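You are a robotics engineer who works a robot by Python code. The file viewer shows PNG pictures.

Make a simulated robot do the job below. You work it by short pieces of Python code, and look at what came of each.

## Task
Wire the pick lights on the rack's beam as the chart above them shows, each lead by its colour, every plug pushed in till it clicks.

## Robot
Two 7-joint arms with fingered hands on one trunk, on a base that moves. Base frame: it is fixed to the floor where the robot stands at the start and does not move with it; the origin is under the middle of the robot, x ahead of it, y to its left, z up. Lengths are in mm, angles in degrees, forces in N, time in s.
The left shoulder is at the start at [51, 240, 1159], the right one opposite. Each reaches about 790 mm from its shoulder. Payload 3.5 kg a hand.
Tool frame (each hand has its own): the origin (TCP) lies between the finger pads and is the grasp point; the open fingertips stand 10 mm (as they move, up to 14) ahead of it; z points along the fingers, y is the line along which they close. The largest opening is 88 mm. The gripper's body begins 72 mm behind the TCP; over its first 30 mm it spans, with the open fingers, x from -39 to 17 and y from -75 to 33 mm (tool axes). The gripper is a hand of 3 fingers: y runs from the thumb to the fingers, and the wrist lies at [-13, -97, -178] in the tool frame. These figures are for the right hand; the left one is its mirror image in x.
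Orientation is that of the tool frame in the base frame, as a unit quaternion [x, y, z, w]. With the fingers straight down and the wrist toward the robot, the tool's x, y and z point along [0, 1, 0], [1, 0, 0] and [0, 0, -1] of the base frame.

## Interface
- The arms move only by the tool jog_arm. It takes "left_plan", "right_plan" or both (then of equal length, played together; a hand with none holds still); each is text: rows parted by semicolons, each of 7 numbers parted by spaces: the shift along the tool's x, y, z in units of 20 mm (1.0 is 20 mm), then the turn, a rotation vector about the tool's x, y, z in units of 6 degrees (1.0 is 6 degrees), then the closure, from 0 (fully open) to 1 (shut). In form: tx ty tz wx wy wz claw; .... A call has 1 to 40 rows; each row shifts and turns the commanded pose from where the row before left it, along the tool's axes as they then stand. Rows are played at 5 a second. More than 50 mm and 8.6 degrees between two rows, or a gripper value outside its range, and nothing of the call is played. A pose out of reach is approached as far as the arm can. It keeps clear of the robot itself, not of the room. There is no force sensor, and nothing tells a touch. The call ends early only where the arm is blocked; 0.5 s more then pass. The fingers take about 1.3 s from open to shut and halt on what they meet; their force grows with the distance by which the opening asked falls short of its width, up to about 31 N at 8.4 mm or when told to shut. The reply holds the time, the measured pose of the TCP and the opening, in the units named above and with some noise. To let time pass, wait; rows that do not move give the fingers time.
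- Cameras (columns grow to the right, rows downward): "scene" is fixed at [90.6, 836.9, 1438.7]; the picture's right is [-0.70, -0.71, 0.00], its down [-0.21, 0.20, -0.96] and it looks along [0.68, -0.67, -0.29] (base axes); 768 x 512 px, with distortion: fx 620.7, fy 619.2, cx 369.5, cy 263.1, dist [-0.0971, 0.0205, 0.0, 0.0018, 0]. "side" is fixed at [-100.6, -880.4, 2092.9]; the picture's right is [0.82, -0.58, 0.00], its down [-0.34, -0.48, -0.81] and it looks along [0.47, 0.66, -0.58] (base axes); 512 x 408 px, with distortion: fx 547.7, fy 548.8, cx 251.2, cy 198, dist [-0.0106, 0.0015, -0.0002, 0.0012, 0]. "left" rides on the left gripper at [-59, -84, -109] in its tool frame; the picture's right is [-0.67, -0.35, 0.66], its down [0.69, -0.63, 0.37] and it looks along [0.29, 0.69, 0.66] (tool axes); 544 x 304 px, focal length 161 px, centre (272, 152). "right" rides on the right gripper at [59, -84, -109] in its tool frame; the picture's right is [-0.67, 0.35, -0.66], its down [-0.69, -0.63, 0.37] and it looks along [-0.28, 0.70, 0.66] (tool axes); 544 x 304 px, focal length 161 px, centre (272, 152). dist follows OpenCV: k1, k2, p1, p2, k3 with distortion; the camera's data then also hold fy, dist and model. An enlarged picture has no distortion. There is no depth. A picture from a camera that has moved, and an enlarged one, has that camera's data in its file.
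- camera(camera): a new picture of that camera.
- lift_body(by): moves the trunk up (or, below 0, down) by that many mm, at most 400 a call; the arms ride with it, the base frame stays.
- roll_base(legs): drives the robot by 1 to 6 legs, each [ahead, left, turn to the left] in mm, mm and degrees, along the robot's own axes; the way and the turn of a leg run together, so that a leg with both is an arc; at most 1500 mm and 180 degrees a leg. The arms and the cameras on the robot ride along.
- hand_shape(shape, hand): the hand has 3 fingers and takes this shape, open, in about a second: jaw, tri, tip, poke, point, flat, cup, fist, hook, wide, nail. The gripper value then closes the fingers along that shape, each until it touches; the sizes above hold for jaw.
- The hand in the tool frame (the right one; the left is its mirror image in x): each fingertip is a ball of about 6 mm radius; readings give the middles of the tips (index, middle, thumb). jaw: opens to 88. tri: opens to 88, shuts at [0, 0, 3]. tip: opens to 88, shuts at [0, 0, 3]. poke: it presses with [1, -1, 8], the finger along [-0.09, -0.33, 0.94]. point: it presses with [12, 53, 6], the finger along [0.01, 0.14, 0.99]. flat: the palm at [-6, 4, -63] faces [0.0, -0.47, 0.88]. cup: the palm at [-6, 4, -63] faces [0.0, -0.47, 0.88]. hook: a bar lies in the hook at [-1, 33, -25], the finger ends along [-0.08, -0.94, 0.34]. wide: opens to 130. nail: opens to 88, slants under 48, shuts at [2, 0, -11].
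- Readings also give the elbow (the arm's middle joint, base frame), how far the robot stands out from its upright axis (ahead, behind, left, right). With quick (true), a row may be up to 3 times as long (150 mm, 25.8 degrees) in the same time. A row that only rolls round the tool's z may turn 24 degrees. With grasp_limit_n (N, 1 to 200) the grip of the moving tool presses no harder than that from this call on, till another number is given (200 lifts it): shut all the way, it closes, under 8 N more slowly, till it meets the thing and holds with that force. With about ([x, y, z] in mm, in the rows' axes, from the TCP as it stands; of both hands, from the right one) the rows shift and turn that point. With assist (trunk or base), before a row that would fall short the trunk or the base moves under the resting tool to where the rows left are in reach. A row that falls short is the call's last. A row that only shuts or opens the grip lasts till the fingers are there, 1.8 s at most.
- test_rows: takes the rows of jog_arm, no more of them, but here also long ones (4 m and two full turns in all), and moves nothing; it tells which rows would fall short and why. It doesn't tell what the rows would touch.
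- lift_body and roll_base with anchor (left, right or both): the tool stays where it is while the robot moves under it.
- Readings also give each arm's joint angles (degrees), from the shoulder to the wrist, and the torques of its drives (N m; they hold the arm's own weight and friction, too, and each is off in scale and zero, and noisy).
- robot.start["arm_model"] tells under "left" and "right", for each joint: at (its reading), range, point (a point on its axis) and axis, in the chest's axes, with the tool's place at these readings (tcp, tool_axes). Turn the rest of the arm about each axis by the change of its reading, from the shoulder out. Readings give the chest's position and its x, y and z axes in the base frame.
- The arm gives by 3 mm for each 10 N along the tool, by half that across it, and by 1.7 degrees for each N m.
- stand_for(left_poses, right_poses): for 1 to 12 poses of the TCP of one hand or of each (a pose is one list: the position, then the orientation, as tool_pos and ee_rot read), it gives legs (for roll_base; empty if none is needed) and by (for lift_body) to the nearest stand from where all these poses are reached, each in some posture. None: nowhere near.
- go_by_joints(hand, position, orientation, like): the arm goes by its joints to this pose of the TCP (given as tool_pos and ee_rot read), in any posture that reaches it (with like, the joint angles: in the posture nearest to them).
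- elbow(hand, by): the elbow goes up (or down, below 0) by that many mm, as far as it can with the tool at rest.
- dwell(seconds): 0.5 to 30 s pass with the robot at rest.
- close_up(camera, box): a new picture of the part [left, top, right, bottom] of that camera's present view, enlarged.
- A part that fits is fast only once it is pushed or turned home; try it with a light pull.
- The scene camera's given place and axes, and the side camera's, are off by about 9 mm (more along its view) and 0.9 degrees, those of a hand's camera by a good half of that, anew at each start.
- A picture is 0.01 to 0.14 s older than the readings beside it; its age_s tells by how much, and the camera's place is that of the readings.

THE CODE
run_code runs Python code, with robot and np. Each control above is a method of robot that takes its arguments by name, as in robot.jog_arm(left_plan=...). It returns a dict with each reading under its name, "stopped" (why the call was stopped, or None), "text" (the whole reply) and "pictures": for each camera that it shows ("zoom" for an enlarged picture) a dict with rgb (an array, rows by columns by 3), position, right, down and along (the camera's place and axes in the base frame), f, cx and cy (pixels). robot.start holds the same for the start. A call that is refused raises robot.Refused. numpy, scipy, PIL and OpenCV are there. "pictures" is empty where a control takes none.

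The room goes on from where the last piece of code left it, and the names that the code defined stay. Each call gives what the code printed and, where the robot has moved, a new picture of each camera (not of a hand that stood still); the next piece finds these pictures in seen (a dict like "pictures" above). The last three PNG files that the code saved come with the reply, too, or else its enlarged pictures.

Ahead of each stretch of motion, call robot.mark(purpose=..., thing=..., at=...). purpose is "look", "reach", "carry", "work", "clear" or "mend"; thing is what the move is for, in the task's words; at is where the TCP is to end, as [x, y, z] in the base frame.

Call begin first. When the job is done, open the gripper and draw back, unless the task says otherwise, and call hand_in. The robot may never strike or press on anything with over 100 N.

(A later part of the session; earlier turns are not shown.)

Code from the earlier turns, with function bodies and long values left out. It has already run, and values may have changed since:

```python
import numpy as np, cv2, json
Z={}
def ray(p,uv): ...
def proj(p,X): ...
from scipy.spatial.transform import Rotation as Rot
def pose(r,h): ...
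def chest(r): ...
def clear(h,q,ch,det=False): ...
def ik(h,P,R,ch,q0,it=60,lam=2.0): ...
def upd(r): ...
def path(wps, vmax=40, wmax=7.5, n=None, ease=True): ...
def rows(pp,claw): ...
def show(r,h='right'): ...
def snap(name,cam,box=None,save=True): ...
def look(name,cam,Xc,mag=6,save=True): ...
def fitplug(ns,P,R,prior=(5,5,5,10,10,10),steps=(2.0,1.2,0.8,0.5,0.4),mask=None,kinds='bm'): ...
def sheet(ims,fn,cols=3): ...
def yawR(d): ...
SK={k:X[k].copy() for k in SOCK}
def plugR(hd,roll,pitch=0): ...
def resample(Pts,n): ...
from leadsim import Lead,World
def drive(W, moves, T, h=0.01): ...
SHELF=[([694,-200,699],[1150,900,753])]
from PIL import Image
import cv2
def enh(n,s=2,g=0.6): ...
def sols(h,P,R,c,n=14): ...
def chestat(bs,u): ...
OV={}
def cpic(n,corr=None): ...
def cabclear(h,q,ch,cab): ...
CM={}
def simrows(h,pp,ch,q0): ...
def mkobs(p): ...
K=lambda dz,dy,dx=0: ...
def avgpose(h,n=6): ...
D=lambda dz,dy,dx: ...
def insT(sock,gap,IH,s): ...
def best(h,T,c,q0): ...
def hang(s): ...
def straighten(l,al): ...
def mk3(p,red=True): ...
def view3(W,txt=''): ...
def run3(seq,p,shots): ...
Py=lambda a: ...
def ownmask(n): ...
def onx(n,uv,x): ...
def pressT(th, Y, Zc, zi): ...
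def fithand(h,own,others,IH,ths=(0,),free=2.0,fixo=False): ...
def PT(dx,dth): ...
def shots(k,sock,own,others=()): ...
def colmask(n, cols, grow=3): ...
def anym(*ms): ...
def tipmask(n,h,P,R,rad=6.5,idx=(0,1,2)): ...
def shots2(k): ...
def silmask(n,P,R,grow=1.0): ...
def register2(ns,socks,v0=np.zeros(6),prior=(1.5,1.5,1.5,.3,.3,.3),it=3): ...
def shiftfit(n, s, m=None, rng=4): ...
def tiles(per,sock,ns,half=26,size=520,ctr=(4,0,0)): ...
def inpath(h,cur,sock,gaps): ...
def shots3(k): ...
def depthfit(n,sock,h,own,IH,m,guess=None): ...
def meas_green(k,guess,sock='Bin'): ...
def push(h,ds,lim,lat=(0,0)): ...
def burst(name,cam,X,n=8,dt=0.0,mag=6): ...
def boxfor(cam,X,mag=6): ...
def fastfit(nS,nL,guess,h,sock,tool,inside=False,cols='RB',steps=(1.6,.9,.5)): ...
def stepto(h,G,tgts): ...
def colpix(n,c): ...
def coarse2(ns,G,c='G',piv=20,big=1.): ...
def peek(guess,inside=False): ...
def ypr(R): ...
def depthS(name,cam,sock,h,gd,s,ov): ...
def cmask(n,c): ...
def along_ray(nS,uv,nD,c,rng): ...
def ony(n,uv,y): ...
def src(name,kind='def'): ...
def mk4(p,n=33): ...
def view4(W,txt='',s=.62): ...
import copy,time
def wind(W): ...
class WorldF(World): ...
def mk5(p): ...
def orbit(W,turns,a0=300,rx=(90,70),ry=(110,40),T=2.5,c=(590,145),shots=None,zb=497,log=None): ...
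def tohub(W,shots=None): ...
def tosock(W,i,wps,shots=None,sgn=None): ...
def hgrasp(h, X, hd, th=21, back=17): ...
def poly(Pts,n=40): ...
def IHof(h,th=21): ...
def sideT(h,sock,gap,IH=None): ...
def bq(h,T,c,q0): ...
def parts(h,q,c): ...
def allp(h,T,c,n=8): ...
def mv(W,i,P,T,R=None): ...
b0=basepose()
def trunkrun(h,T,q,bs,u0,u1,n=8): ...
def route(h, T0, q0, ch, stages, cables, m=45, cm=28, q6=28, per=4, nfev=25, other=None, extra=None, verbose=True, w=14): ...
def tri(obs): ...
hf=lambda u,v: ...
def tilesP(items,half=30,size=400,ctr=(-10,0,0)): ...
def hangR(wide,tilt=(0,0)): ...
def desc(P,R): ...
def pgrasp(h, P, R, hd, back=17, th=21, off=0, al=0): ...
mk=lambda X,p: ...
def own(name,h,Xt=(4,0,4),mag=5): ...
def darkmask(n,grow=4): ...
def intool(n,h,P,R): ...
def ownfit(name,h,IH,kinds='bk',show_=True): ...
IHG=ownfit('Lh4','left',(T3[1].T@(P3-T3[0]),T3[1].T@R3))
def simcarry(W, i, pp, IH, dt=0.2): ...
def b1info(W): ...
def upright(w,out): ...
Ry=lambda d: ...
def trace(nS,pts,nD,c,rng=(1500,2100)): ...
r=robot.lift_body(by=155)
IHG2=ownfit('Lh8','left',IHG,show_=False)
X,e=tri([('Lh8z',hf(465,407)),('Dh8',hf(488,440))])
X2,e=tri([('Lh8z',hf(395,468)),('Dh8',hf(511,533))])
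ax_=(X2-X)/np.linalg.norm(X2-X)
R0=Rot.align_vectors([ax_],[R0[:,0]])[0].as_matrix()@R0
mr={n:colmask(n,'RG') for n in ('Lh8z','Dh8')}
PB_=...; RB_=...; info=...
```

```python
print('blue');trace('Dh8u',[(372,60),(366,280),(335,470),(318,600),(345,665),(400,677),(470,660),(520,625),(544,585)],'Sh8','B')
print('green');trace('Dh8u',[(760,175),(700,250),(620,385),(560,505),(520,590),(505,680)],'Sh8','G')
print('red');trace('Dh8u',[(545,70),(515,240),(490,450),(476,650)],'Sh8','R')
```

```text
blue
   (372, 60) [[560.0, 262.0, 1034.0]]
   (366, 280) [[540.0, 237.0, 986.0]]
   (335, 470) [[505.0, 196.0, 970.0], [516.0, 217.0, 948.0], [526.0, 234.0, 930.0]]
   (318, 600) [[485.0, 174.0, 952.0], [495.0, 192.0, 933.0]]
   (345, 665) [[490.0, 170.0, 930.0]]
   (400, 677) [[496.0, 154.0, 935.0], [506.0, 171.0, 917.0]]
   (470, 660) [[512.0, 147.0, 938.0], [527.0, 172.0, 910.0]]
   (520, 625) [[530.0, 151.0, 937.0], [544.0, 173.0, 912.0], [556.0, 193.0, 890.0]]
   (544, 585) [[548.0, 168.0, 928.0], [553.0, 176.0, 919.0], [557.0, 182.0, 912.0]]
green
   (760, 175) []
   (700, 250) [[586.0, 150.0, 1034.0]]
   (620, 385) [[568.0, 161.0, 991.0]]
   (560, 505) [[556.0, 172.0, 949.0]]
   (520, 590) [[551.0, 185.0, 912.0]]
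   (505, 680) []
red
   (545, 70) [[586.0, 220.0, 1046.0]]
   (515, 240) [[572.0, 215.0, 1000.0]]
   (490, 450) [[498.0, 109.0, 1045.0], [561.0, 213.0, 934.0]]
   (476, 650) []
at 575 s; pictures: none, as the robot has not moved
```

```python
TL=pose(r,'left');PGn=TL[0]+TL[1]@IHG2[0];RGn=TL[1]@IHG2[1]
Gobs2=np.array([[615.3,137.7,1066],[598,142,1057],[586,150,1034],[568,161,991],[556,172,949],[551,184,912],[553,193,880],[550,203,850],[547,199,825],[545,181,815],[547,155,812],[558,135,807],[573,124,800],[588,129,790],[591,155,790],[590,193,786],[583,221,789],[580,239,786],PGn-RGn[:,0]*35.5])
Bobs2=np.array([[614.7,287.6,1066],[592,286,1062],[560,262,1034],[540,237,986],[516,213,950],[492,187,936],[490,168,930],[499,156,930],[514,149,935],[532,153,935],[549,169,927],[556,185,910],[553,198,890],[547,197,868],[549,197,848],[554,203,828],[557,207,792],[559,211,757],[558.6,212,738]])
Robs2=np.array([[614.9,223.6,1066],[598,222,1060],[586,220,1046],[572,215,1000],[561,213,934],[545,207,845],[540,203,815],[541,207,775],[550,214,728],[558,219,685],[565,218,633],[568,221,516]])
def mk6(p,n=37):
    Ls=[]
    for C,Rb_ in ((Gobs2,RGn),(Bobs2,RB_),(Robs2,hangR(-32))):
        C,l=resample(np.array(C,float),n);Ls.append(Lead(C,plugR(0,90),Rb_.copy(),EI=p['EI'],mp=p['mp'],w=p.get('w',.025)))
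    W=WorldF(Ls,SHELF,mu=p['mu'],muc=p['muc'],r=.0023)
    for l in W.L:
        l.r2=l.rest.copy();straighten(l,p['al']);l.Mf=p.get('Mf',0)
        if l.Mf:l.r1=l.rest.copy();l.k1=l.k;l.k2=3*l.k;l.k=l.k1+l.k2
    h={(i,0):(SK[s],plugR(0,90)) for i,s in enumerate(['Bin','Ain','Aout'])};h[(0,1)]=(PGn,RGn);drive(W,h,.05);w0=wind(W);drive(W,{},1.2);print(round(w0,2),round(wind(W),2),b1info(W));return W
print([round(resample(C,10)[1]) for C in (Gobs2,Bobs2,Robs2)])
PAR4=[dict(EI=3e-4,mp=.005,al=.3,mu=.5,muc=1.),dict(EI=2.5e-4,mp=.005,al=.8,mu=.5,muc=1.,Mf=15e-4),dict(EI=3e-4,mp=.004,al=1.,mu=.5,muc=1.,Mf=25e-4,w=.018)]
t0=time.time();W1s=[mk6(p) for p in PAR4];sheet([view4(W) for W in W1s],'o1.png',3);print(time.time()-t0)
```

```text
[526, 521, 577]
-2.39 -2.4 [[566.0, 143.0, 685.0], 49, [44.0, -15.0, 40.0], [20.0, 78.0, 3.0]]
-2.38 -2.37 [[556.0, 116.0, 692.0], 39, [31.0, -4.0, 44.0], [19.0, 105.0, 8.0]]
-2.38 -2.35 [[541.0, 105.0, 707.0], 39, [27.0, -2.0, 50.0], [13.0, 111.0, 10.0]]
8.425572156906128
at 575 s; pictures: o1.png
```

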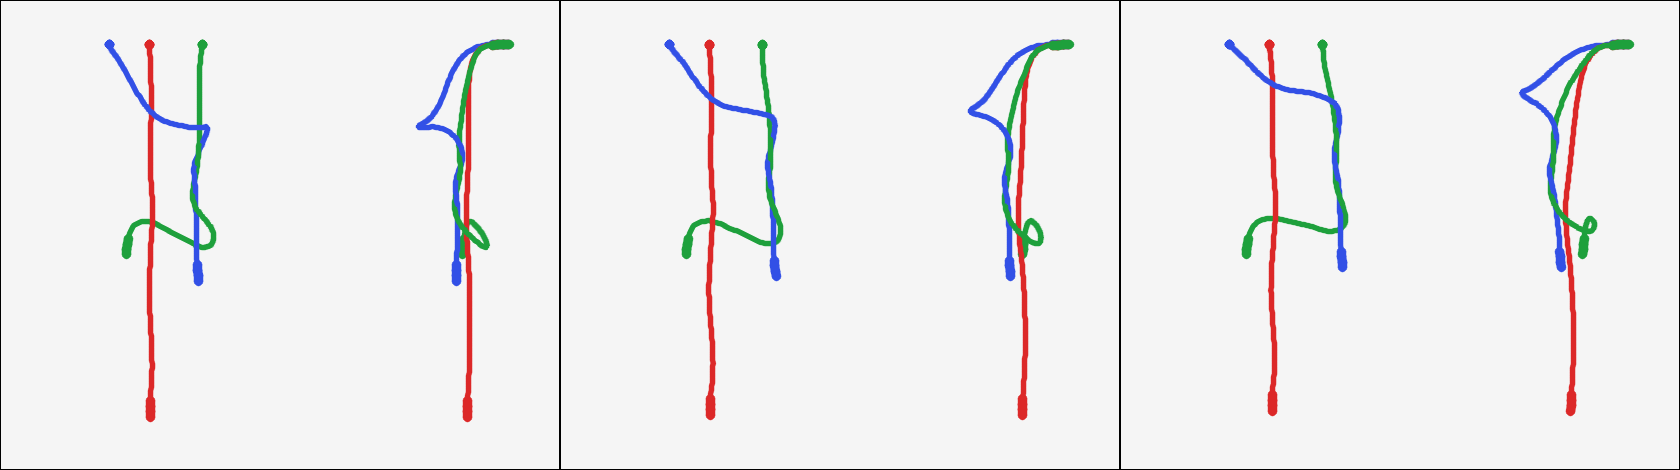

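```python
ch=chest(r);qL=np.array(r['left_joint angles'],float);redc=poly(np.vstack([Robs2,[567.5,220,467]]),50);bluec=poly(Bobs2,50);T0=CM['left']
pp=path([T0,(np.array([588,238,775.]),yawR(3)@T0[1]),(np.array([598,193,800.]),yawR(5)@T0[1])],vmax=13,wmax=4)
Qs=simrows('left',pp[1:],ch,qL);print(len(pp)-1,[(clear('left',q,ch,True)[0],round(cabclear('left',q,ch,redc)),round(cabclear('left',q,ch,bluec))) for q in Qs],Qs[-1].round())
pl=dict(left_plan=rows(pp,1));t=robot.test_rows(**pl)['text']
if 'fall short' not in t and min(clear('left',q,ch) for q in Qs)>29:
    robot.mark(purpose='carry',thing='green plug, to draw the blue plug clear of the red lead',at=pp[-1][0].round().tolist())
    r=robot.jog_arm(**pl);show(r,'left');CM['left']=pp[-1];print(r['left_fingertips'])
    look('Dh9','side',[560,180,780],6,save=False);OV['Dh9']=OV['Da5'];Image.fromarray(enh('Dh9',2,.8)).save('o2.png')
```

```text
9 [(43, 45, 37), (44, 45, 36), (46, 42, 35), (49, 38, 29), (52, 35, 23), (55, 31, 16), (58, 29, 12), (60, 29, 11), (60, 29, 12)] [  73.   39. -104.   69.    7.   36.  125.]
t 577.4 stopped None | left [597.4 195.  799.4] open 9.1 q [73.4, 40.1, -104.3, 70.5, 6.7, 35.7, 125.0] elbow [438.4, 518.2, 1079.1] clear (64, 19, 'shelf')
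[[-6.5, 9.5, 3.1], [9.3, 10.2, 3.3], [-0.7, -11.0, 2.3]]
at 577 s; pictures: scene, left, side, o2.png
```

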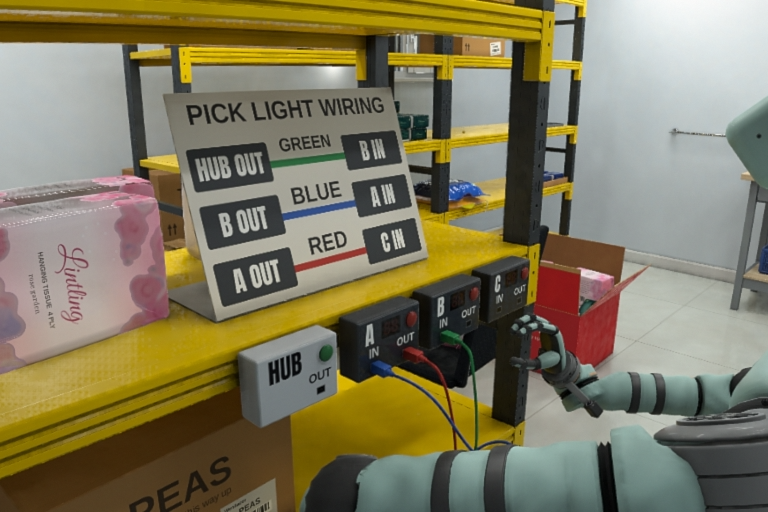

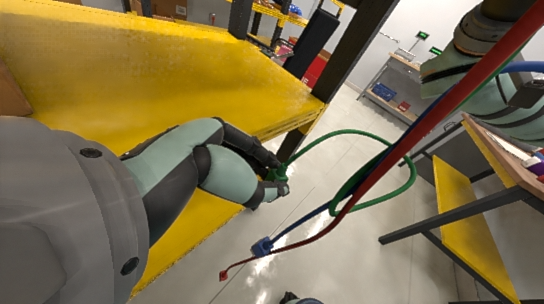

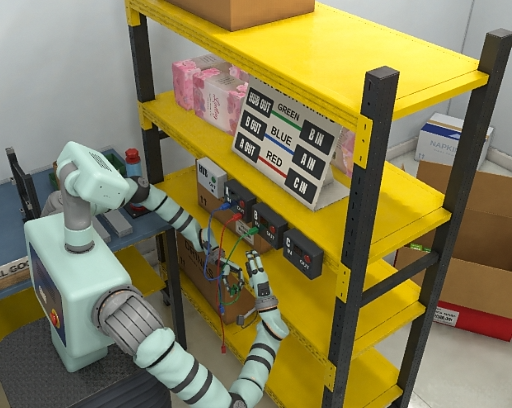

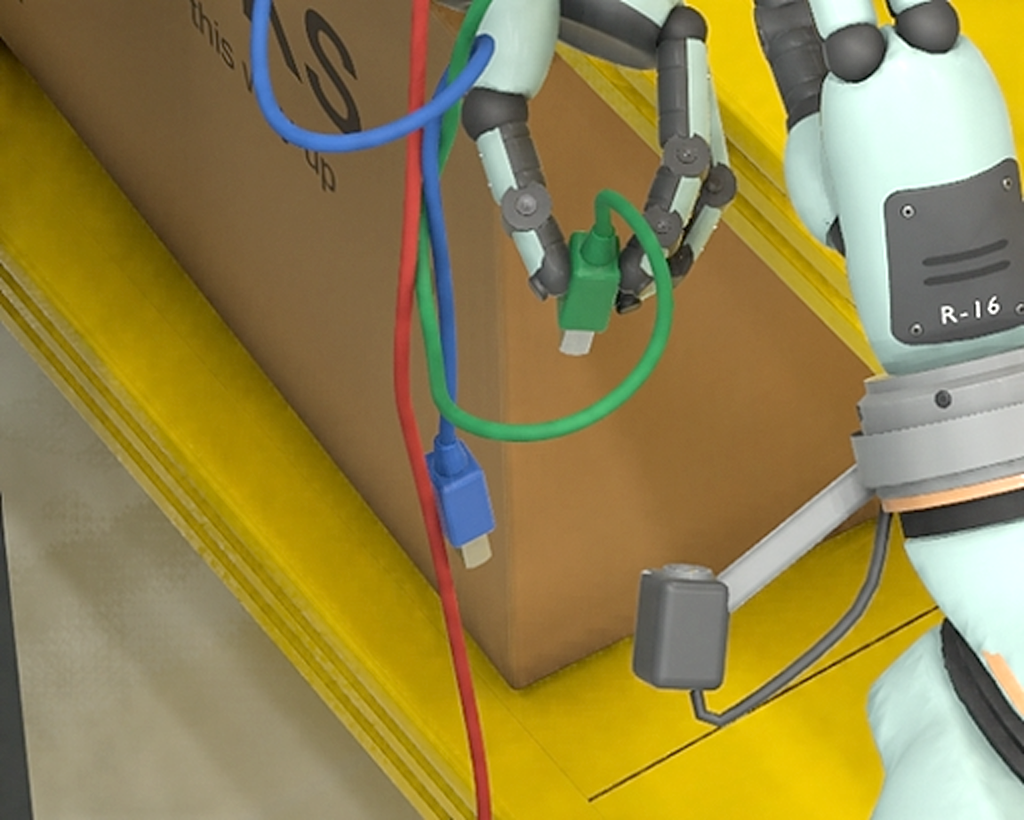

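```python
def samebox(name,ref,cam='side'):
    p=Z[ref];return p
look('Dh10','side',[560,180,780],6,save=False);OV['Dh10']=OV['Da5']
def warp_to(n,ref):
    a,b=Z[n],Z[ref];Ka=np.array([[a['f'],0,a['cx']],[0,a['f'],a['cy']],[0,0,1]]);Kb=np.array([[b['f'],0,b['cx']],[0,b['f'],b['cy']],[0,0,1]])
    Ra=np.stack([a['right'],a['down'],a['along']]);Rb_=np.stack([b['right'],b['down'],b['along']]);return cv2.warpPerspective(a['rgb'],Kb@Rb_@Ra.T@np.linalg.inv(Ka),b['rgb'].shape[1::-1])
o=[]
for n in ('Dw2','Dh6','Dh8'):
    o.append(cv2.resize((warp_to(n,'Dh10').astype(float)*.5+Z['Dh10']['rgb']*.5).astype(np.uint8)[:,90:390],None,fx=1.8,fy=1.8))
Image.fromarray(np.hstack(o)).save('o1.png');print(np.abs(Z['Dh10']['rgb'].astype(float)-Z['Dh9']['rgb']).mean())
```

```text
0.7754049161585366
at 577 s; pictures: o1.png
```

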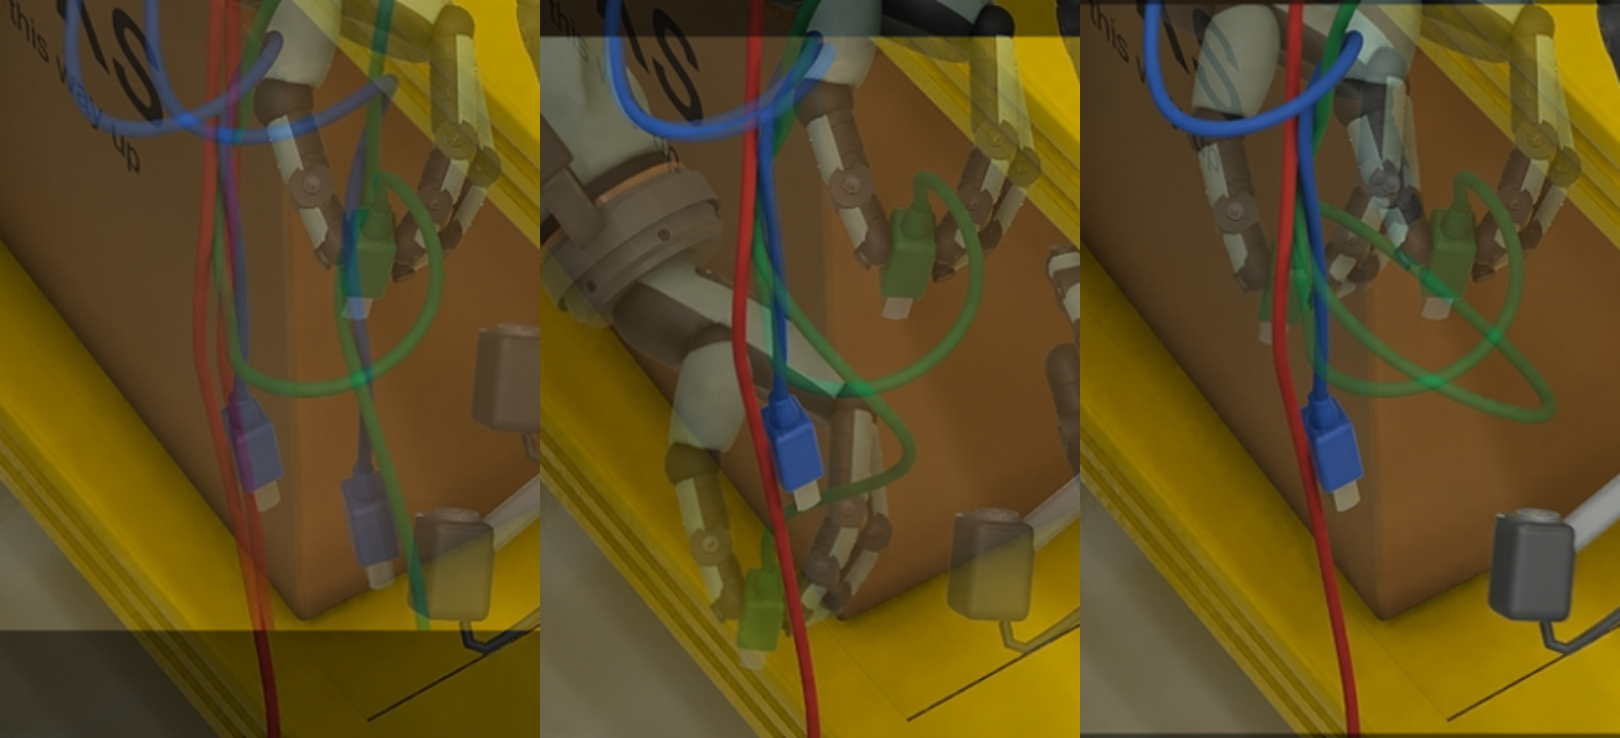

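```python
snap('Lh10z','left',[235,100,440,270],save=False);snap('Lh10f','left',save=False)
print('green');trace('Dh10',[(420,230),(428,320),(440,400),(480,428),(540,432),(600,412),(645,365),(666,300),(655,245),(625,205),(606,200)],'Lh10f','G')
IHG3=ownfit('Lh10','left',IHG2,show_=False)
Image.fromarray(enh('Lh10z',2,.7)).save('o1.png')
```

```text
green
   (420, 230) [[530.0, 174.0, 869.0], [549.0, 205.0, 833.0]]
   (428, 320) [[529.0, 170.0, 840.0]]
   (440, 400) [[516.0, 144.0, 840.0], [517.0, 146.0, 838.0], [519.0, 150.0, 833.0], [522.0, 155.0, 826.0], [524.0, 158.0, 823.0]]
   (480, 428) [[513.0, 121.0, 851.0], [541.0, 166.0, 796.0]]
   (540, 432) [[523.0, 107.0, 855.0], [544.0, 140.0, 814.0]]
   (600, 412) [[543.0, 110.0, 848.0], [545.0, 113.0, 845.0]]
   (645, 365) [[526.0, 63.0, 915.0], [558.0, 110.0, 856.0], [598.0, 171.0, 781.0]]
   (666, 300) [[529.0, 57.0, 941.0], [576.0, 127.0, 855.0], [604.0, 169.0, 804.0], [611.0, 180.0, 791.0]]
   (655, 245) [[533.0, 67.0, 949.0], [591.0, 155.0, 844.0]]
   (625, 205) [[535.0, 85.0, 947.0], [589.0, 167.0, 850.0]]
   (606, 200) [[536.0, 94.0, 941.0], [578.0, 159.0, 864.0], [595.0, 185.0, 834.0], [599.0, 190.0, 828.0]]
{'Lh10': (24, 0.0)} front [595.2, 196.3, 782.4] axis [-0.074, 0.141, -0.987] wide 61.8
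in tool [14.3  0.6  8.5] theta 22.1 axis y 0.039 wide y -0.023 tips in plug [[-20.9, -9.7, -3.1], [-6.2, -9.9, 2.7], [-16.6, 10.9, 0.3]]
at 577 s; pictures: o1.png
```

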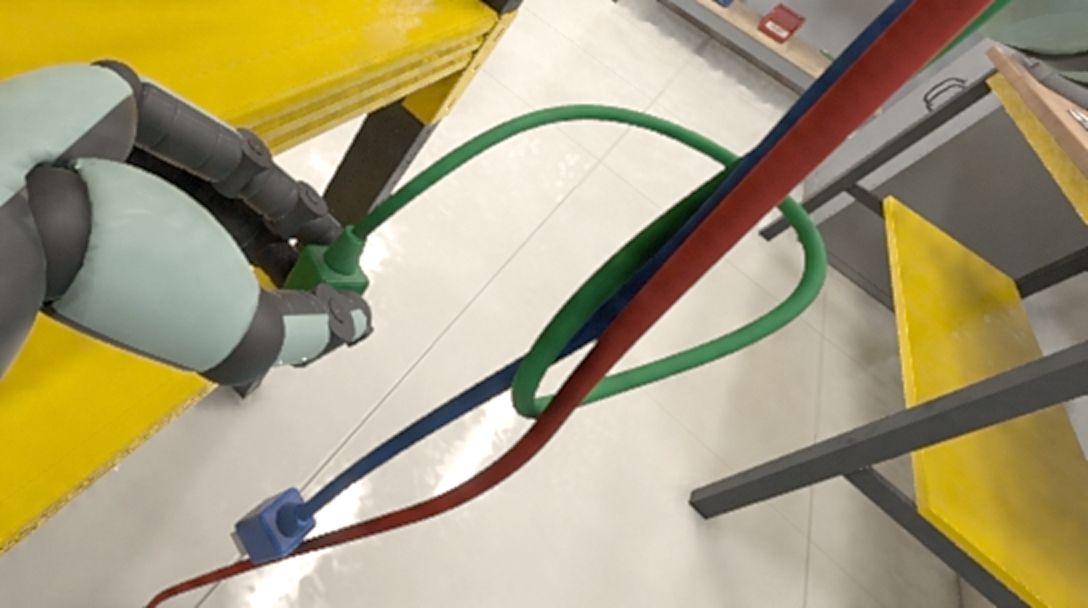

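```python
def mk7(p,Gc,Bc,Rc,PGh,RGh,n=29,RBp=None,settle=.8):
    Ls=[]
    for C,Rb_ in ((Gc,RGh),(Bc,RB_ if RBp is None else RBp),(Rc,hangR(-32))):
        C,l=resample(np.array(C,float),n);Ls.append(Lead(C,plugR(0,90),Rb_.copy(),EI=p['EI'],mp=p['mp'],w=p['w']))
    W=WorldF(Ls,SHELF,mu=.5,muc=p['muc'],r=.0022)
    for l in W.L:
        l.r2=l.rest.copy();straighten(l,p['al']);l.Mf=p['Mf'];l.r1=l.rest.copy();l.k1=l.k;l.k2=p['E2']/l.l;l.k=l.k1+l.k2
    h={(i,0):(SK[s],plugR(0,90)) for i,s in enumerate(['Bin','Ain','Aout'])};h[(0,1)]=(PGh,RGh);drive(W,h,.05);w0=wind(W);drive(W,{},settle);print(round(w0,2),round(wind(W),2),b1info(W));return W
PAR5=[dict(EI=5e-5,E2=4e-3,Mf=3e-3,mp=.005,w=.02,al=1.,muc=.8),dict(EI=1e-4,E2=4e-3,Mf=3e-3,mp=.003,w=.012,al=.5,muc=.8),dict(EI=3e-5,E2=6e-3,Mf=5e-3,mp=.005,w=.02,al=1.,muc=.5)]
t0=time.time();ims=[];T1=CM['left'];T0_=(T1[0]-[19,-65,56],yawR(-5)@T1[1])
for p in PAR5:
    W=mk7(p,Gobs2,Bobs2,Robs2,PGn,RGn);ims.append(view4(W,'before'));simcarry(W,0,path([T0_,T1],n=8),IHG2);drive(W,{},.3);print('   after',b1info(W),(W.L[0].N[16:29:2]*1e3).round().astype(int).tolist());ims.append(view4(W,'after'))
sheet(ims[::2]+ims[1::2],'o1.png',3);print(time.time()-t0)
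```

```text
-2.4 -2.42 [[570.0, 206.0, 699.0], 80, [9.0, 54.0, 16.0], [-8.0, 9.0, 1.0]]
   after [[584.0, 112.0, 691.0], 59, [-16.0, 3.0, 101.0], [-0.0, 104.0, 12.0]] [[568, 129, 807], [567, 92, 809], [586, 61, 806], [613, 73, 798], [613, 109, 811], [606, 141, 827], [600, 176, 833]]
-2.4 -2.4 [[564.0, 207.0, 701.0], 81, [15.0, 52.0, 14.0], [-8.0, 7.0, -2.0]]
   after [[574.0, 107.0, 698.0], 62, [-16.0, 7.0, 100.0], [-9.0, 104.0, 13.0]] [[558, 129, 813], [557, 92, 817], [576, 60, 816], [603, 71, 809], [607, 107, 819], [603, 142, 832], [599, 177, 834]]
-2.4 -2.41 [[566.0, 206.0, 698.0], 82, [13.0, 53.0, 17.0], [-8.0, 10.0, 0.0]]
   after [[584.0, 108.0, 693.0], 67, [-19.0, 8.0, 102.0], [-11.0, 104.0, 12.0]] [[565, 131, 811], [562, 94, 815], [579, 62, 814], [606, 73, 806], [608, 108, 818], [603, 142, 831], [599, 178, 834]]
12.925986289978027
at 577 s; pictures: o1.png
```

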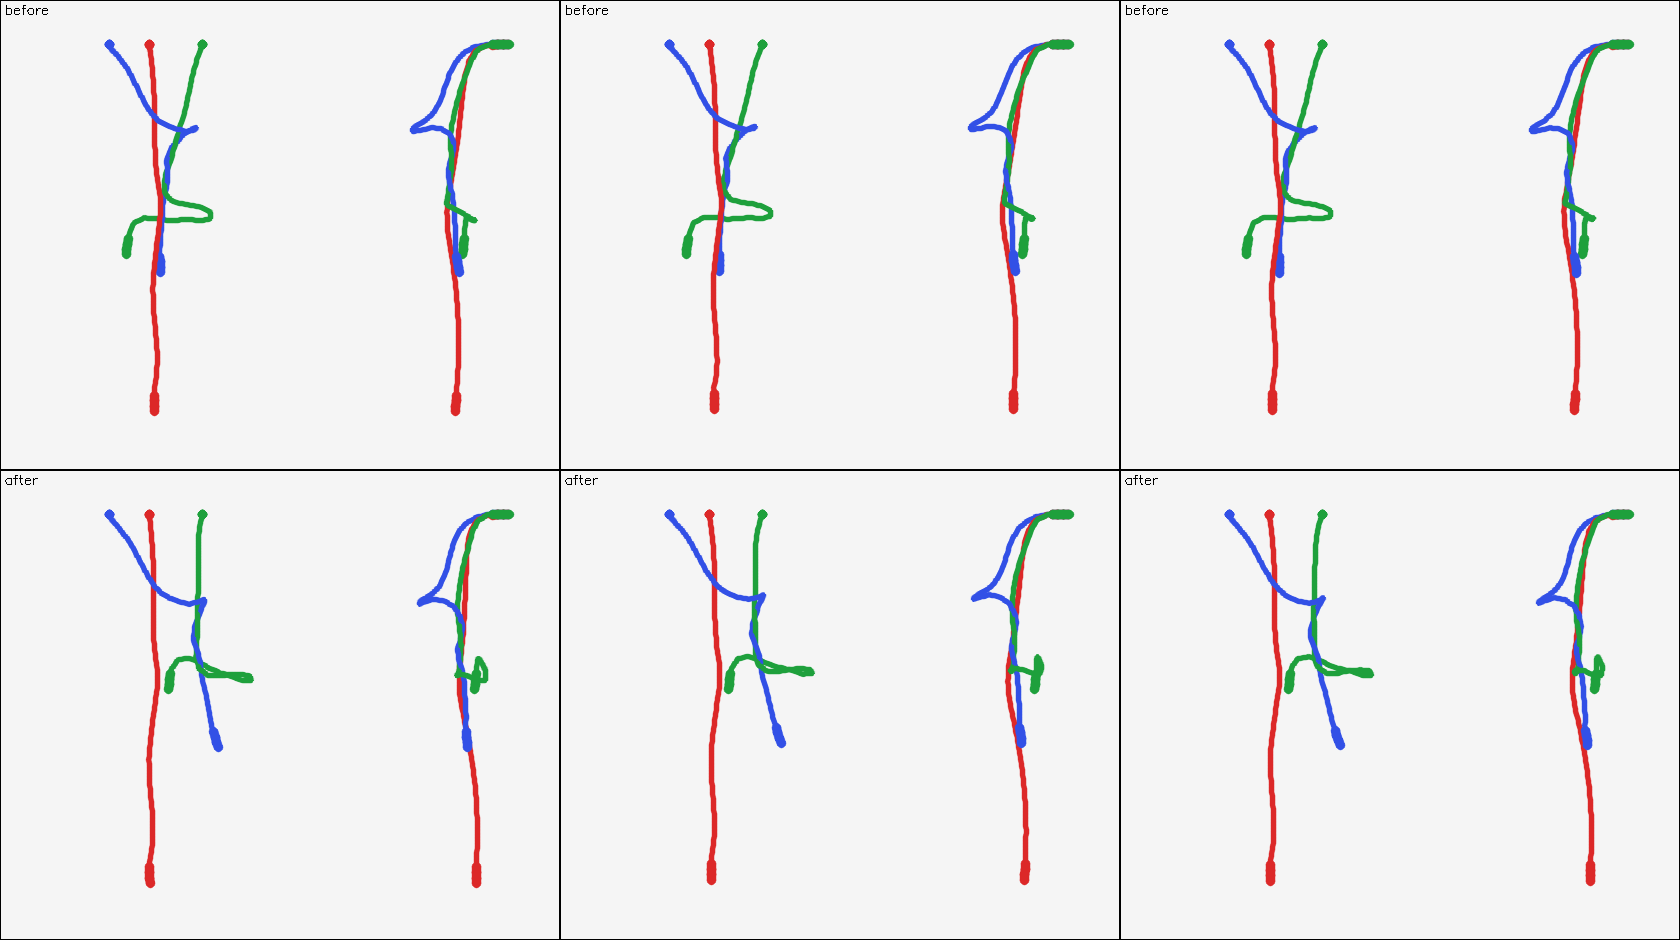

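```python
ch=chest(r);qL=np.array(r['left_joint angles'],float);T0=CM['left']
pairc=poly([[556,185,910],[551,200,860],[554,203,828],[557,207,792],[559,211,750],[563,211,700],[565,211,688]],40)
for by in (125,150):
    o=trunkrun('left',T0,qL,b0,240,240-by,6);print(by,[(clear('left',q,c,True),round(cabclear('left',q,c,pairc))) for c,q,ok in o],o[-1][1].round())
    cl=chestat(b0,240-by);Ta=(T0[0]-[0,0,by],T0[1]);qa=ik('left',*Ta,cl,o[-1][1])[0];qa=ik('left',*Ta,cl,qa+[-4,6,9,0,-6,-3,6])[0]
    wp=[Ta]+[(np.array(P,float),yawR(d)@T0[1]) for P,d in (([600,170,600],0),([565,138,574],-3),([518,170,573],-5),([512,225,576],0),([530,262,585],8))]
    pp=path(wp,vmax=22,wmax=4);Qs=simrows('left',pp[1:],cl,qa)
    for T,q in list(zip(pp[1:],Qs))[::2]:print('  ',T[0].round().tolist(),q.round().astype(int).tolist(),clear('left',q,cl,True),round(cabclear('left',q,cl,pairc)),round(cabclear('left',q,cl,redc)))
```

```text
125 [((60, 19, 'shelf'), 13), ((41, 19, 'shelf'), 12), ((28, 19, 'shelf'), 11), ((26, 19, 'shelf'), 10), ((26, 19, 'shelf'), 7), ((30, 19, 'shelf'), 18)] [  80.   50. -100.   87.    9.   24.  124.]
   [599.0, 192.0, 666.0] [78, 51, -96, 88, 1, 23, 131] (28, 19, 'shelf') 15 15
   [600.0, 182.0, 625.0] [74, 45, -95, 79, -1, 26, 128] (37, 12, 'shelf') 39 20
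   [597.0, 164.0, 593.0] [71, 38, -94, 71, -2, 28, 125] (40, 12, 'shelf') 29 16
   [564.0, 138.0, 574.0] [69, 35, -94, 71, -2, 25, 124] (69, 5, 'bench') 8 -2
   [523.0, 161.0, 573.0] [65, 40, -93, 81, -3, 22, 121] (39, 5, 'bench') 51 -14
   [513.0, 200.0, 574.0] [61, 47, -91, 86, -3, 22, 119] (14, 5, 'bench') 74 -6
   [517.0, 242.0, 579.0] [55, 54, -86, 91, -1, 21, 116] (2, 5, 'bars') 91 12
   [530.0, 262.0, 585.0] [53, 57, -82, 92, 1, 20, 116] (-5, 5, 'bars') 96 27
150 [((60, 19, 'shelf'), 13), ((38, 19, 'shelf'), 12), ((26, 19, 'shelf'), 11), ((26, 19, 'shelf'), 8), ((28, 19, 'shelf'), 14), ((39, 12, 'shelf'), 42)] [ 81.  52. -98.  91.   9.  21. 124.]
   [599.0, 190.0, 642.0] [81, 53, -96, 92, 1, 20, 132] (38, 12, 'shelf') 35 14
   [600.0, 175.0, 606.0] [77, 47, -94, 85, 1, 21, 129] (37, 12, 'shelf') 40 21
   [582.0, 146.0, 579.0] [75, 41, -94, 81, 0, 20, 128] (45, 5, 'bench') 10 3
   [543.0, 146.0, 573.0] [71, 43, -94, 87, -1, 16, 126] (31, 5, 'bench') 27 -18
   [516.0, 178.0, 573.0] [67, 49, -93, 94, -2, 16, 123] (4, 5, 'bench') 66 -13
   [512.0, 223.0, 576.0] [62, 57, -88, 98, -2, 16, 120] (-11, 5, 'bench') 82 -3
   [525.0, 256.0, 583.0] [56, 62, -82, 101, 1, 15, 119] (-25, 5, 'bars') 94 25
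at 577 s; pictures: none, as the robot has not moved
```

```python
def upr(w,out):return np.concatenate([np.maximum(0,np.abs((T[1]@IHG3[1][:,0])[:2])-.25)*20 for T in w if T is not None])
RES={}
for by in (85,100):
    cl=chestat(b0,240-by);o=trunkrun('left',T0,qL,b0,240,240-by,6);Ta=(T0[0]-[0,0,by],T0[1]);qa=ik('left',*Ta,cl,o[-1][1]+np.array([-4,6,9,0,-6,-3,6])*by/125)[0]
    st=[('w',(np.array(P,float),yawR(d)@T0[1]),w_,.015) for P,d,w_ in (([600,172,610],0,.1),([565,138,574],0,.3),([518,170,573],0,.3),([512,222,576],0,.3),([525,255,585],0,.2))]
    print(by,qa.round());RES[by]=route('left',Ta,qa,cl,st,[pairc],m=40,cm=22,per=2,extra=upr,q6=25)
```

```text
85 [ 76.  47. -98.  82.   2.  27. 129.]
   [58, 33, -88, 64, 9, 25, 125] [597, 172, 610] z [-0.34, -0.88, -0.32] el [420, 508, 881] (76, 19, 'shelf') [36]
   [54, 26, -86, 58, 3, 25, 113] [565, 138, 574] z [-0.38, -0.81, -0.44] el [405, 478, 853] (90, 5, 'bench') [22]
   [53, 33, -90, 65, 0, 30, 112] [518, 170, 573] z [-0.47, -0.78, -0.41] el [397, 512, 860] (62, 5, 'bench') [68]
   [53, 40, -91, 69, -1, 34, 111] [512, 222, 576] z [-0.49, -0.77, -0.42] el [392, 546, 876] (45, 5, 'bench') [83]
   [53, 44, -91, 70, -2, 36, 111] [525, 255, 585] z [-0.47, -0.77, -0.44] el [392, 565, 890] (45, 6, 'bench') [91]
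100 [ 77.  49. -98.  85.   2.  25. 130.]
   [63, 37, -90, 68, 5, 26, 125] [598, 172, 610] z [-0.4, -0.84, -0.36] el [437, 517, 879] (62, 12, 'shelf') [38]
   [57, 30, -86, 64, 0, 25, 114] [565, 138, 574] z [-0.42, -0.79, -0.45] el [419, 491, 844] (75, 5, 'bench') [22]
   [57, 36, -91, 71, -2, 30, 114] [518, 170, 573] z [-0.52, -0.75, -0.41] el [414, 522, 854] (51, 5, 'bench') [66]
   [58, 43, -94, 74, -3, 33, 115] [512, 222, 576] z [-0.55, -0.72, -0.43] el [412, 554, 876] (40, 5, 'bench') [81]
   [59, 48, -94, 76, -3, 35, 114] [525, 255, 585] z [-0.52, -0.73, -0.44] el [409, 573, 890] (40, 6, 'bench') [91]
at 577 s; pictures: none, as the robot has not moved
```

```python
robot.mark(purpose='mend',thing='green lead, to unwind it from the blue lead',at=[525,255,585])
r=robot.lift_body(by=-85);show(r,'left');upd(r)
for h in CM:CM[h]=(CM[h][0]+[0,0,-85],CM[h][1])
cl=chest(r);qL=np.array(r['left_joint angles'],float);Wl=RES[85][0]
pp=path([CM['left']]+Wl,vmax=19,wmax=4);Qs=simrows('left',pp[1:],cl,qL);mc=min(clear('left',q,cl) for q in Qs);print(len(pp)-1,mc,Qs[:,5].min(),min(cabclear('left',q,cl,pairc) for q in Qs))
pl=dict(left_plan=rows(pp,1));t=robot.test_rows(**pl)['text']
if 'fall short' not in t and mc>22 and Qs[:,5].min()>14:
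    r=robot.jog_arm(**pl);show(r,'left');CM['left']=pp[-1];print(r['left_fingertips'])
else:print('not moved',t[:300])
look('Dh11','side',[550,200,740],5,save=False);OV['Dh11']=OV['Da5'];Image.fromarray(enh('Dh11',2,.8)).save('o2.png')
```

```text
t 579.0 stopped None | left [596.3 195.6 716.1] open 9.1 q [79.2, 48.0, -103.2, 83.9, 12.4, 27.1, 121.5] elbow [464.1, 546.9, 997.9] clear (29, 19, 'shelf')
19 26.444872743000587 26.093984405949108 7.363353272204019
t 583.5 stopped None | left [525.2 258.4 585.2] open 7.3 q [57.0, 45.2, -97.8, 71.3, 8.6, 37.0, 103.5] elbow [403.0, 564.5, 903.5] clear (49, 7, 'bench')
[[-5.5, 9.0, 4.7], [9.3, 10.2, 3.3], [-0.7, -11.0, 2.3]]
at 584 s; pictures: scene, right, left, side, o2.png
```

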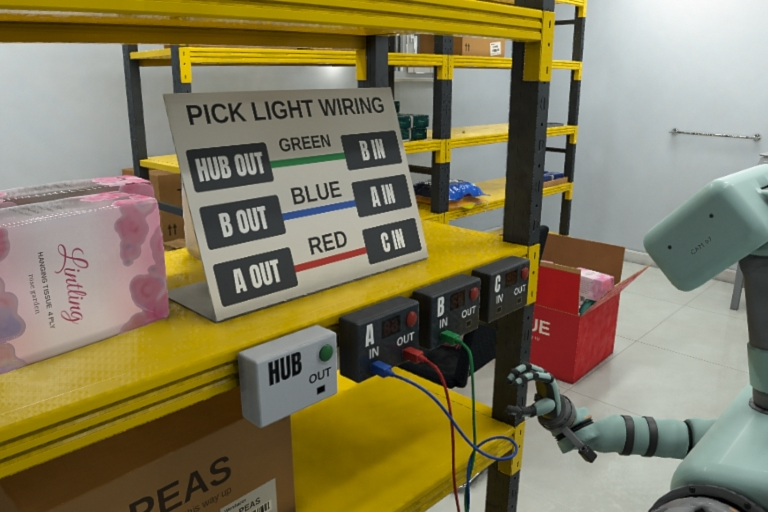

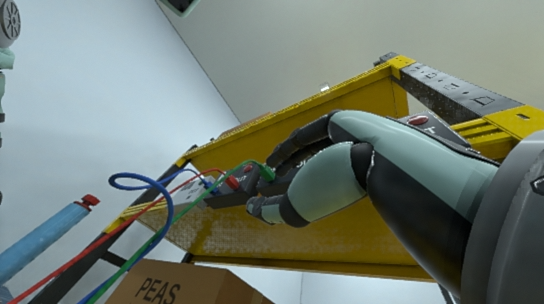

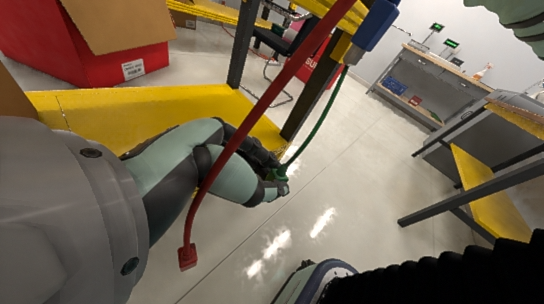

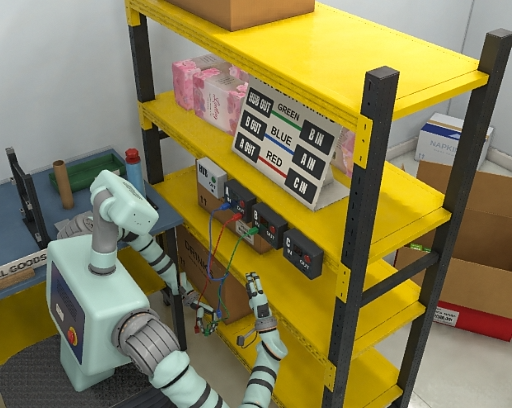

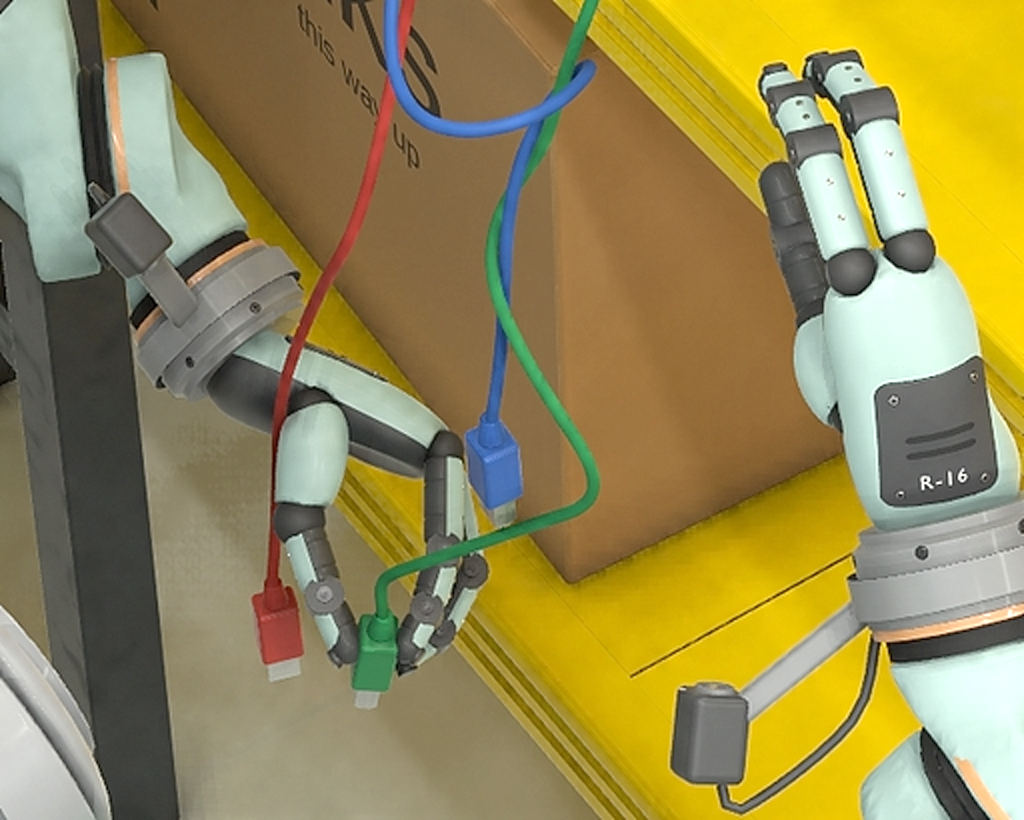

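```python
snap('Lh11z','left',[290,0,450,90],save=False);snap('Lh11f','left',save=False);snap('Rh11f','right',save=False);look('Dh11b','side',[540,200,700],6,save=False);OV['Dh11b']=OV['Da5']
IHG4=ownfit('Lh11','left',IHG3,show_=False)
Image.fromarray(enh('Lh11z',2,.7)).save('o1.png');Image.fromarray(enh('Dh11b',2,.8)).save('o2.png')
```

```text
{'Lh11': (24, 0.01)} front [522.4, 257.8, 569.5] axis [-0.087, 0.128, -0.988] wide 61.5
in tool [14.2  0.5  8.5] theta 21.9 axis y 0.037 wide y 0.014 tips in plug [[-19.4, -9.3, -3.6], [-6.1, -9.9, 3.2], [-16.5, 10.9, 0.1]]
at 584 s; pictures: o1.png, o2.png
```

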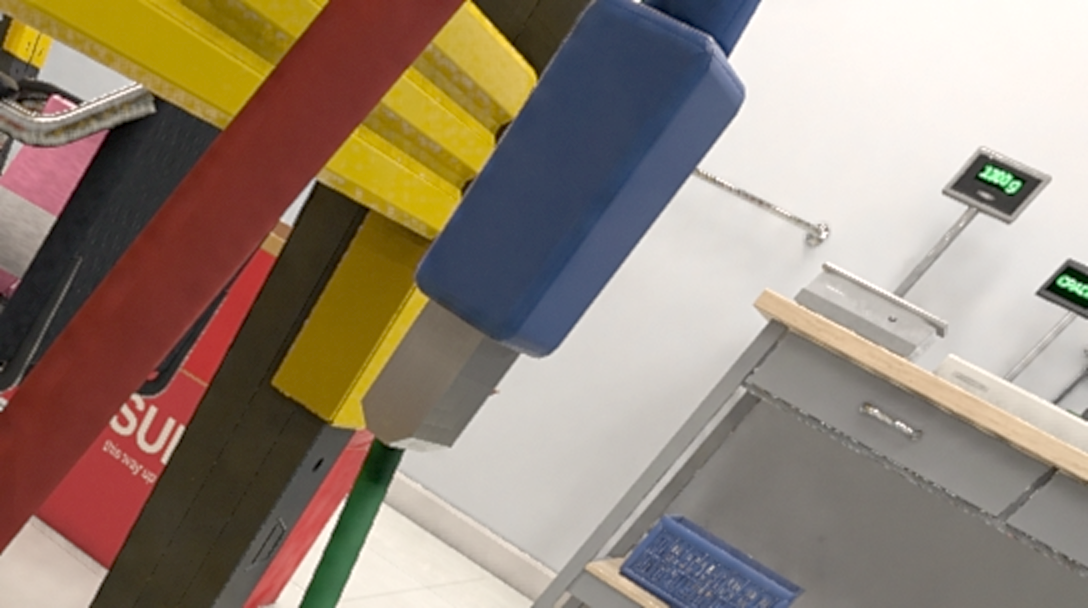

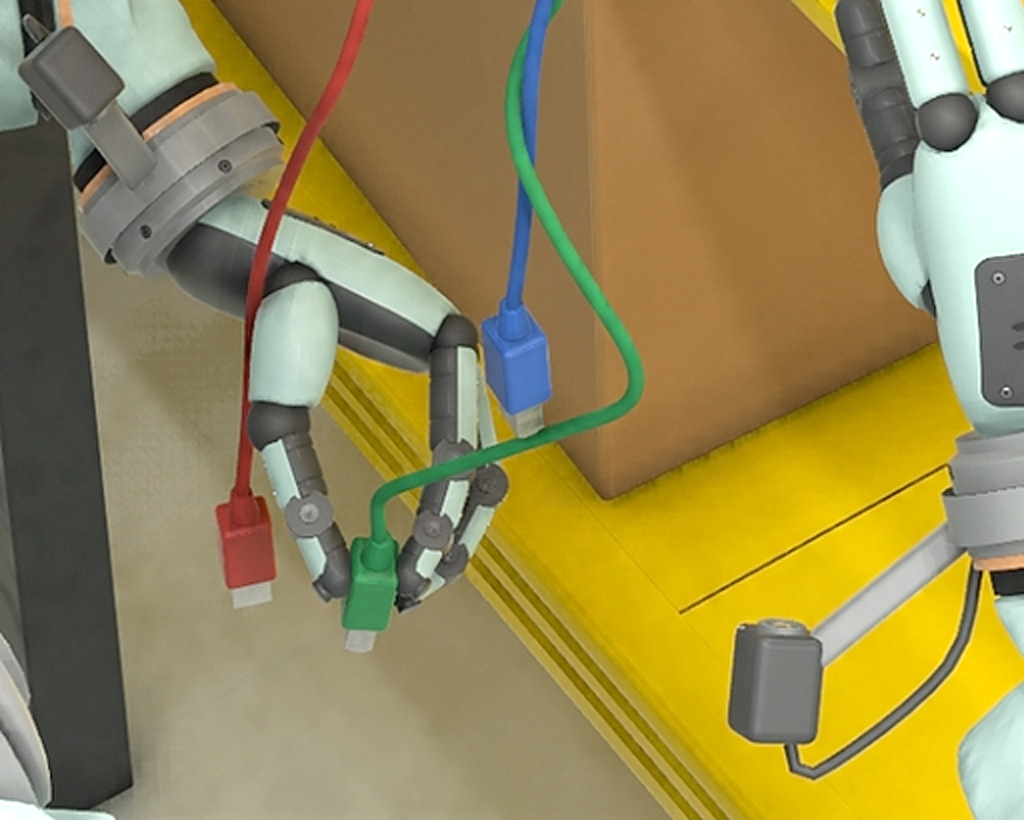

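```python
X2,e=tri([('Lh11z',hf(480,315)),('Dh11b',hf(525,402))]);X,e2=tri([('Lh11z',hf(675,35)),('Dh11b',hf(513,328))]);print('B1 front',X2,e,'back',X,e2)
print('green');trace('Dh11b',[(385,493),(420,478),(460,464),(500,451),(550,434),(590,420)],'Lh11f','G')
print('green R');trace('Dh11b',[(525,45),(514,110),(530,185)],'Rh11f','G');trace('Dh11',[(585,20),(545,140),(495,240)],'Rh11f','G')
print('blue R');trace('Dh11',[(590,70),(530,150),(508,240),(500,350)],'Rh11f','B')
print('red');trace('Dh11b',[(340,75),(290,170),(260,270),(245,440)],'Lh11f','R')
c=cpic('Lh11f')['position'];n_=np.cross(X2-c,X-c);n_/=np.linalg.norm(n_)
for u in [(530,185),(570,255),(610,320),(635,375),(622,408),(590,420),(550,434),(500,451)]:
    o,d=ray(cpic('Dh11b'),np.array(hf(*u)));print(u,(o+d*((c-o)@n_)/(d@n_)).round())
R0=hangR(85);ax_=(X2-X)/np.linalg.norm(X2-X);R0=Rot.align_vectors([ax_],[R0[:,0]])[0].as_matrix()@R0
mr={n:colmask(n,'RG') for n in ('Lh11z','Dh11b')}
for ns in (['Dh11b'],['Lh11z']):
    PB_,RB_,info,_=fitplug(ns,X2,R0,prior=(3,3,3,20,8,8),steps=(3,2,1.2,.8,.5),kinds='bmk',mask=lambda X,p:mr[ns[0]](*proj(p,X)));print(info,desc(PB_,RB_))
Image.fromarray(tilesP([('Lh11z',PB_,RB_),('Dh11b',PB_,RB_)],40,size=500)).save('o1.png')
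```

```text
B1 front [545.37 199.27 698.82] [0.9, 0.9] back [544.32 203.26 724.35] [0.1, 0.1]
green
   (385, 493) [[525.0, 246.0, 631.0]]
   (420, 478) [[529.0, 233.0, 646.0]]
   (460, 464) [[535.0, 220.0, 660.0]]
   (500, 451) [[515.0, 164.0, 729.0], [541.0, 208.0, 673.0]]
   (550, 434) []
   (590, 420) []
green R
   (525, 45) []
   (514, 110) []
   (530, 185) []
   (585, 20) [[560.0, 162.0, 939.0]]
   (545, 140) [[555.0, 180.0, 876.0]]
   (495, 240) []
blue R
   (590, 70) [[557.0, 156.0, 924.0]]
   (530, 150) [[516.0, 126.0, 937.0], [550.0, 182.0, 873.0]]
   (508, 240) [[497.0, 110.0, 923.0], [500.0, 115.0, 917.0]]
   (500, 350) [[494.0, 112.0, 877.0], [495.0, 114.0, 875.0]]
red
   (340, 75) [[581.0, 358.0, 674.0]]
   (290, 170) []
   (260, 270) [[529.0, 320.0, 655.0]]
   (245, 440) [[529.0, 338.0, 566.0]]
(530, 185) [547. 196. 785.]
(570, 255) [551. 183. 767.]
(610, 320) [555. 170. 750.]
(635, 375) [558. 162. 734.]
(622, 408) [556. 167. 718.]
(590, 420) [552. 178. 706.]
(550, 434) [548. 192. 690.]
(500, 451) [542. 209. 671.]
{'Dh11b': (93, 0.13)} front [544.3, 201.6, 700.5] axis [0.024, -0.007, -1.0] wide 83.5
{'Lh11z': (97, 0.06)} front [545.3, 201.1, 698.7] axis [0.043, -0.027, -0.999] wide 83.8
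at 584 s; pictures: o1.png
```

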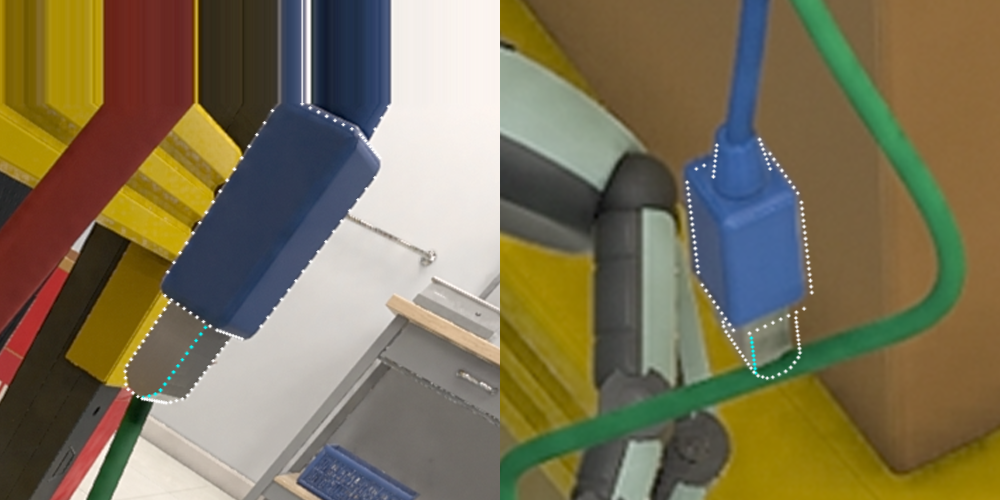

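```python
cl=chest(r);qL=np.array(r['left_joint angles'],float);qR=np.array(r['right_joint angles'],float);T0=CM['left']
st=[('w',(np.array(P,float),yawR(d)@T0[1]),w_,.02) for P,d,w_ in (([498,243,564],0,.3),([490,282,570],0,.2))]
WlL,outL=route('left',T0,qL,cl,st,[],m=38,per=2,extra=upr,q6=25)
greenc=poly([[615,137.7,1066],[598,142,1057],[586,148,1034],[560,162,939],[555,180,876],[547,196,785],[555,170,750],[558,162,734],[552,178,706],[542,209,671],[525,246,631]],60)
bluec=poly([[614.7,287.6,1066],[592,286,1062],[560,258,1034],[540,228,986],[516,200,950],[495,172,936],[497,150,930],[514,135,935],[535,138,935],[557,156,924],[550,182,873],[545,200,780],[544,203,724],[545,201,686]],70)
PBg=np.array([538,208,700.]);RBg=RB_
for hd in (84,):
    Tg=pgrasp('right',PBg,RBg,hd);S=sols('right',*Tg,cl,8)
    for fam in (1,-1):
        S_=sorted([q for q in S if q[5]*fam>0],key=lambda q:q[1])
        for q in S_[::max(1,len(S_)//6)]:print(parts('right',q,cl))
```

```text
[56, 42, -99, 70, 8, 35, 103] [498, 243, 564] z [-0.51, -0.73, -0.45] el [402, 550, 889] (52, 5, 'bench') []
   [56, 47, -102, 72, 6, 38, 104] [490, 282, 570] z [-0.53, -0.72, -0.45] el [399, 573, 905] (38, 7, 'bench') []
{'q': [6, 9, -28, 108, -156, 30, -143], 'm': 8, 'room': (120, 19, 'shelf'), 'c2': 185, 'body': 42, 'el': [175.0, -101.0, 764.0]}
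{'q': [91, 27, -133, 109, 116, 87, 7], 'm': 14, 'room': (95, 5, 'lights'), 'c2': 95, 'body': 151, 'el': [503.0, -100.0, 1002.0]}
{'q': [24, 31, -53, 109, 151, 26, -63], 'm': 13, 'room': (120, 19, 'shelf'), 'c2': 185, 'body': 115, 'el': [272.0, -196.0, 800.0]}
{'q': [81, 35, -121, 109, 115, 76, 1], 'm': 26, 'room': (120, 19, 'shelf'), 'c2': 130, 'body': 151, 'el': [483.0, -147.0, 971.0]}
{'q': [34, 38, -66, 109, 134, 34, -38], 'm': 30, 'room': (120, 19, 'shelf'), 'c2': 185, 'body': 135, 'el': [323.0, -215.0, 831.0]}
{'q': [42, 40, -75, 109, 127, 41, -27], 'm': 35, 'room': (120, 19, 'shelf'), 'c2': 185, 'body': 143, 'el': [356.0, -219.0, 854.0]}
{'q': [60, 42, -96, 110, 119, 56, -13], 'm': 34, 'room': (120, 19, 'shelf'), 'c2': 185, 'body': 151, 'el': [420.0, -206.0, 905.0]}
{'q': [6, 9, -29, 108, 39, -30, 52], 'm': 32, 'room': (120, 19, 'shelf'), 'c2': 185, 'body': 43, 'el': [175.0, -102.0, 764.0]}
{'q': [9, 15, -34, 108, 29, -26, 68], 'm': 36, 'room': (120, 19, 'shelf'), 'c2': 185, 'body': 64, 'el': [194.0, -130.0, 768.0]}
{'q': [14, 21, -40, 108, 12, -24, 90], 'm': 36, 'room': (120, 19, 'shelf'), 'c2': 185, 'body': 86, 'el': [221.0, -159.0, 777.0]}
{'q': [17, 25, -45, 109, 0, -24, 106], 'm': 35, 'room': (120, 19, 'shelf'), 'c2': 185, 'body': 99, 'el': [240.0, -175.0, 784.0]}
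{'q': [21, 29, -50, 109, -11, -25, 123], 'm': 35, 'room': (120, 19, 'shelf'), 'c2': 185, 'body': 110, 'el': [260.0, -190.0, 794.0]}
{'q': [26, 33, -56, 109, -20, -28, 139], 'm': 33, 'room': (120, 19, 'shelf'), 'c2': 185, 'body': 121, 'el': [285.0, -203.0, 807.0]}
{'q': [32, 37, -63, 109, -27, -32, 155], 'm': 17, 'room': (120, 19, 'shelf'), 'c2': 185, 'body': 132, 'el': [314.0, -213.0, 825.0]}
{'q': [40, 40, -73, 109, -32, -39, 170], 'm': 2, 'room': (120, 19, 'shelf'), 'c2': 185, 'body': 141, 'el': [347.0, -219.0, 847.0]}
at 584 s; pictures: none, as the robot has not moved
```

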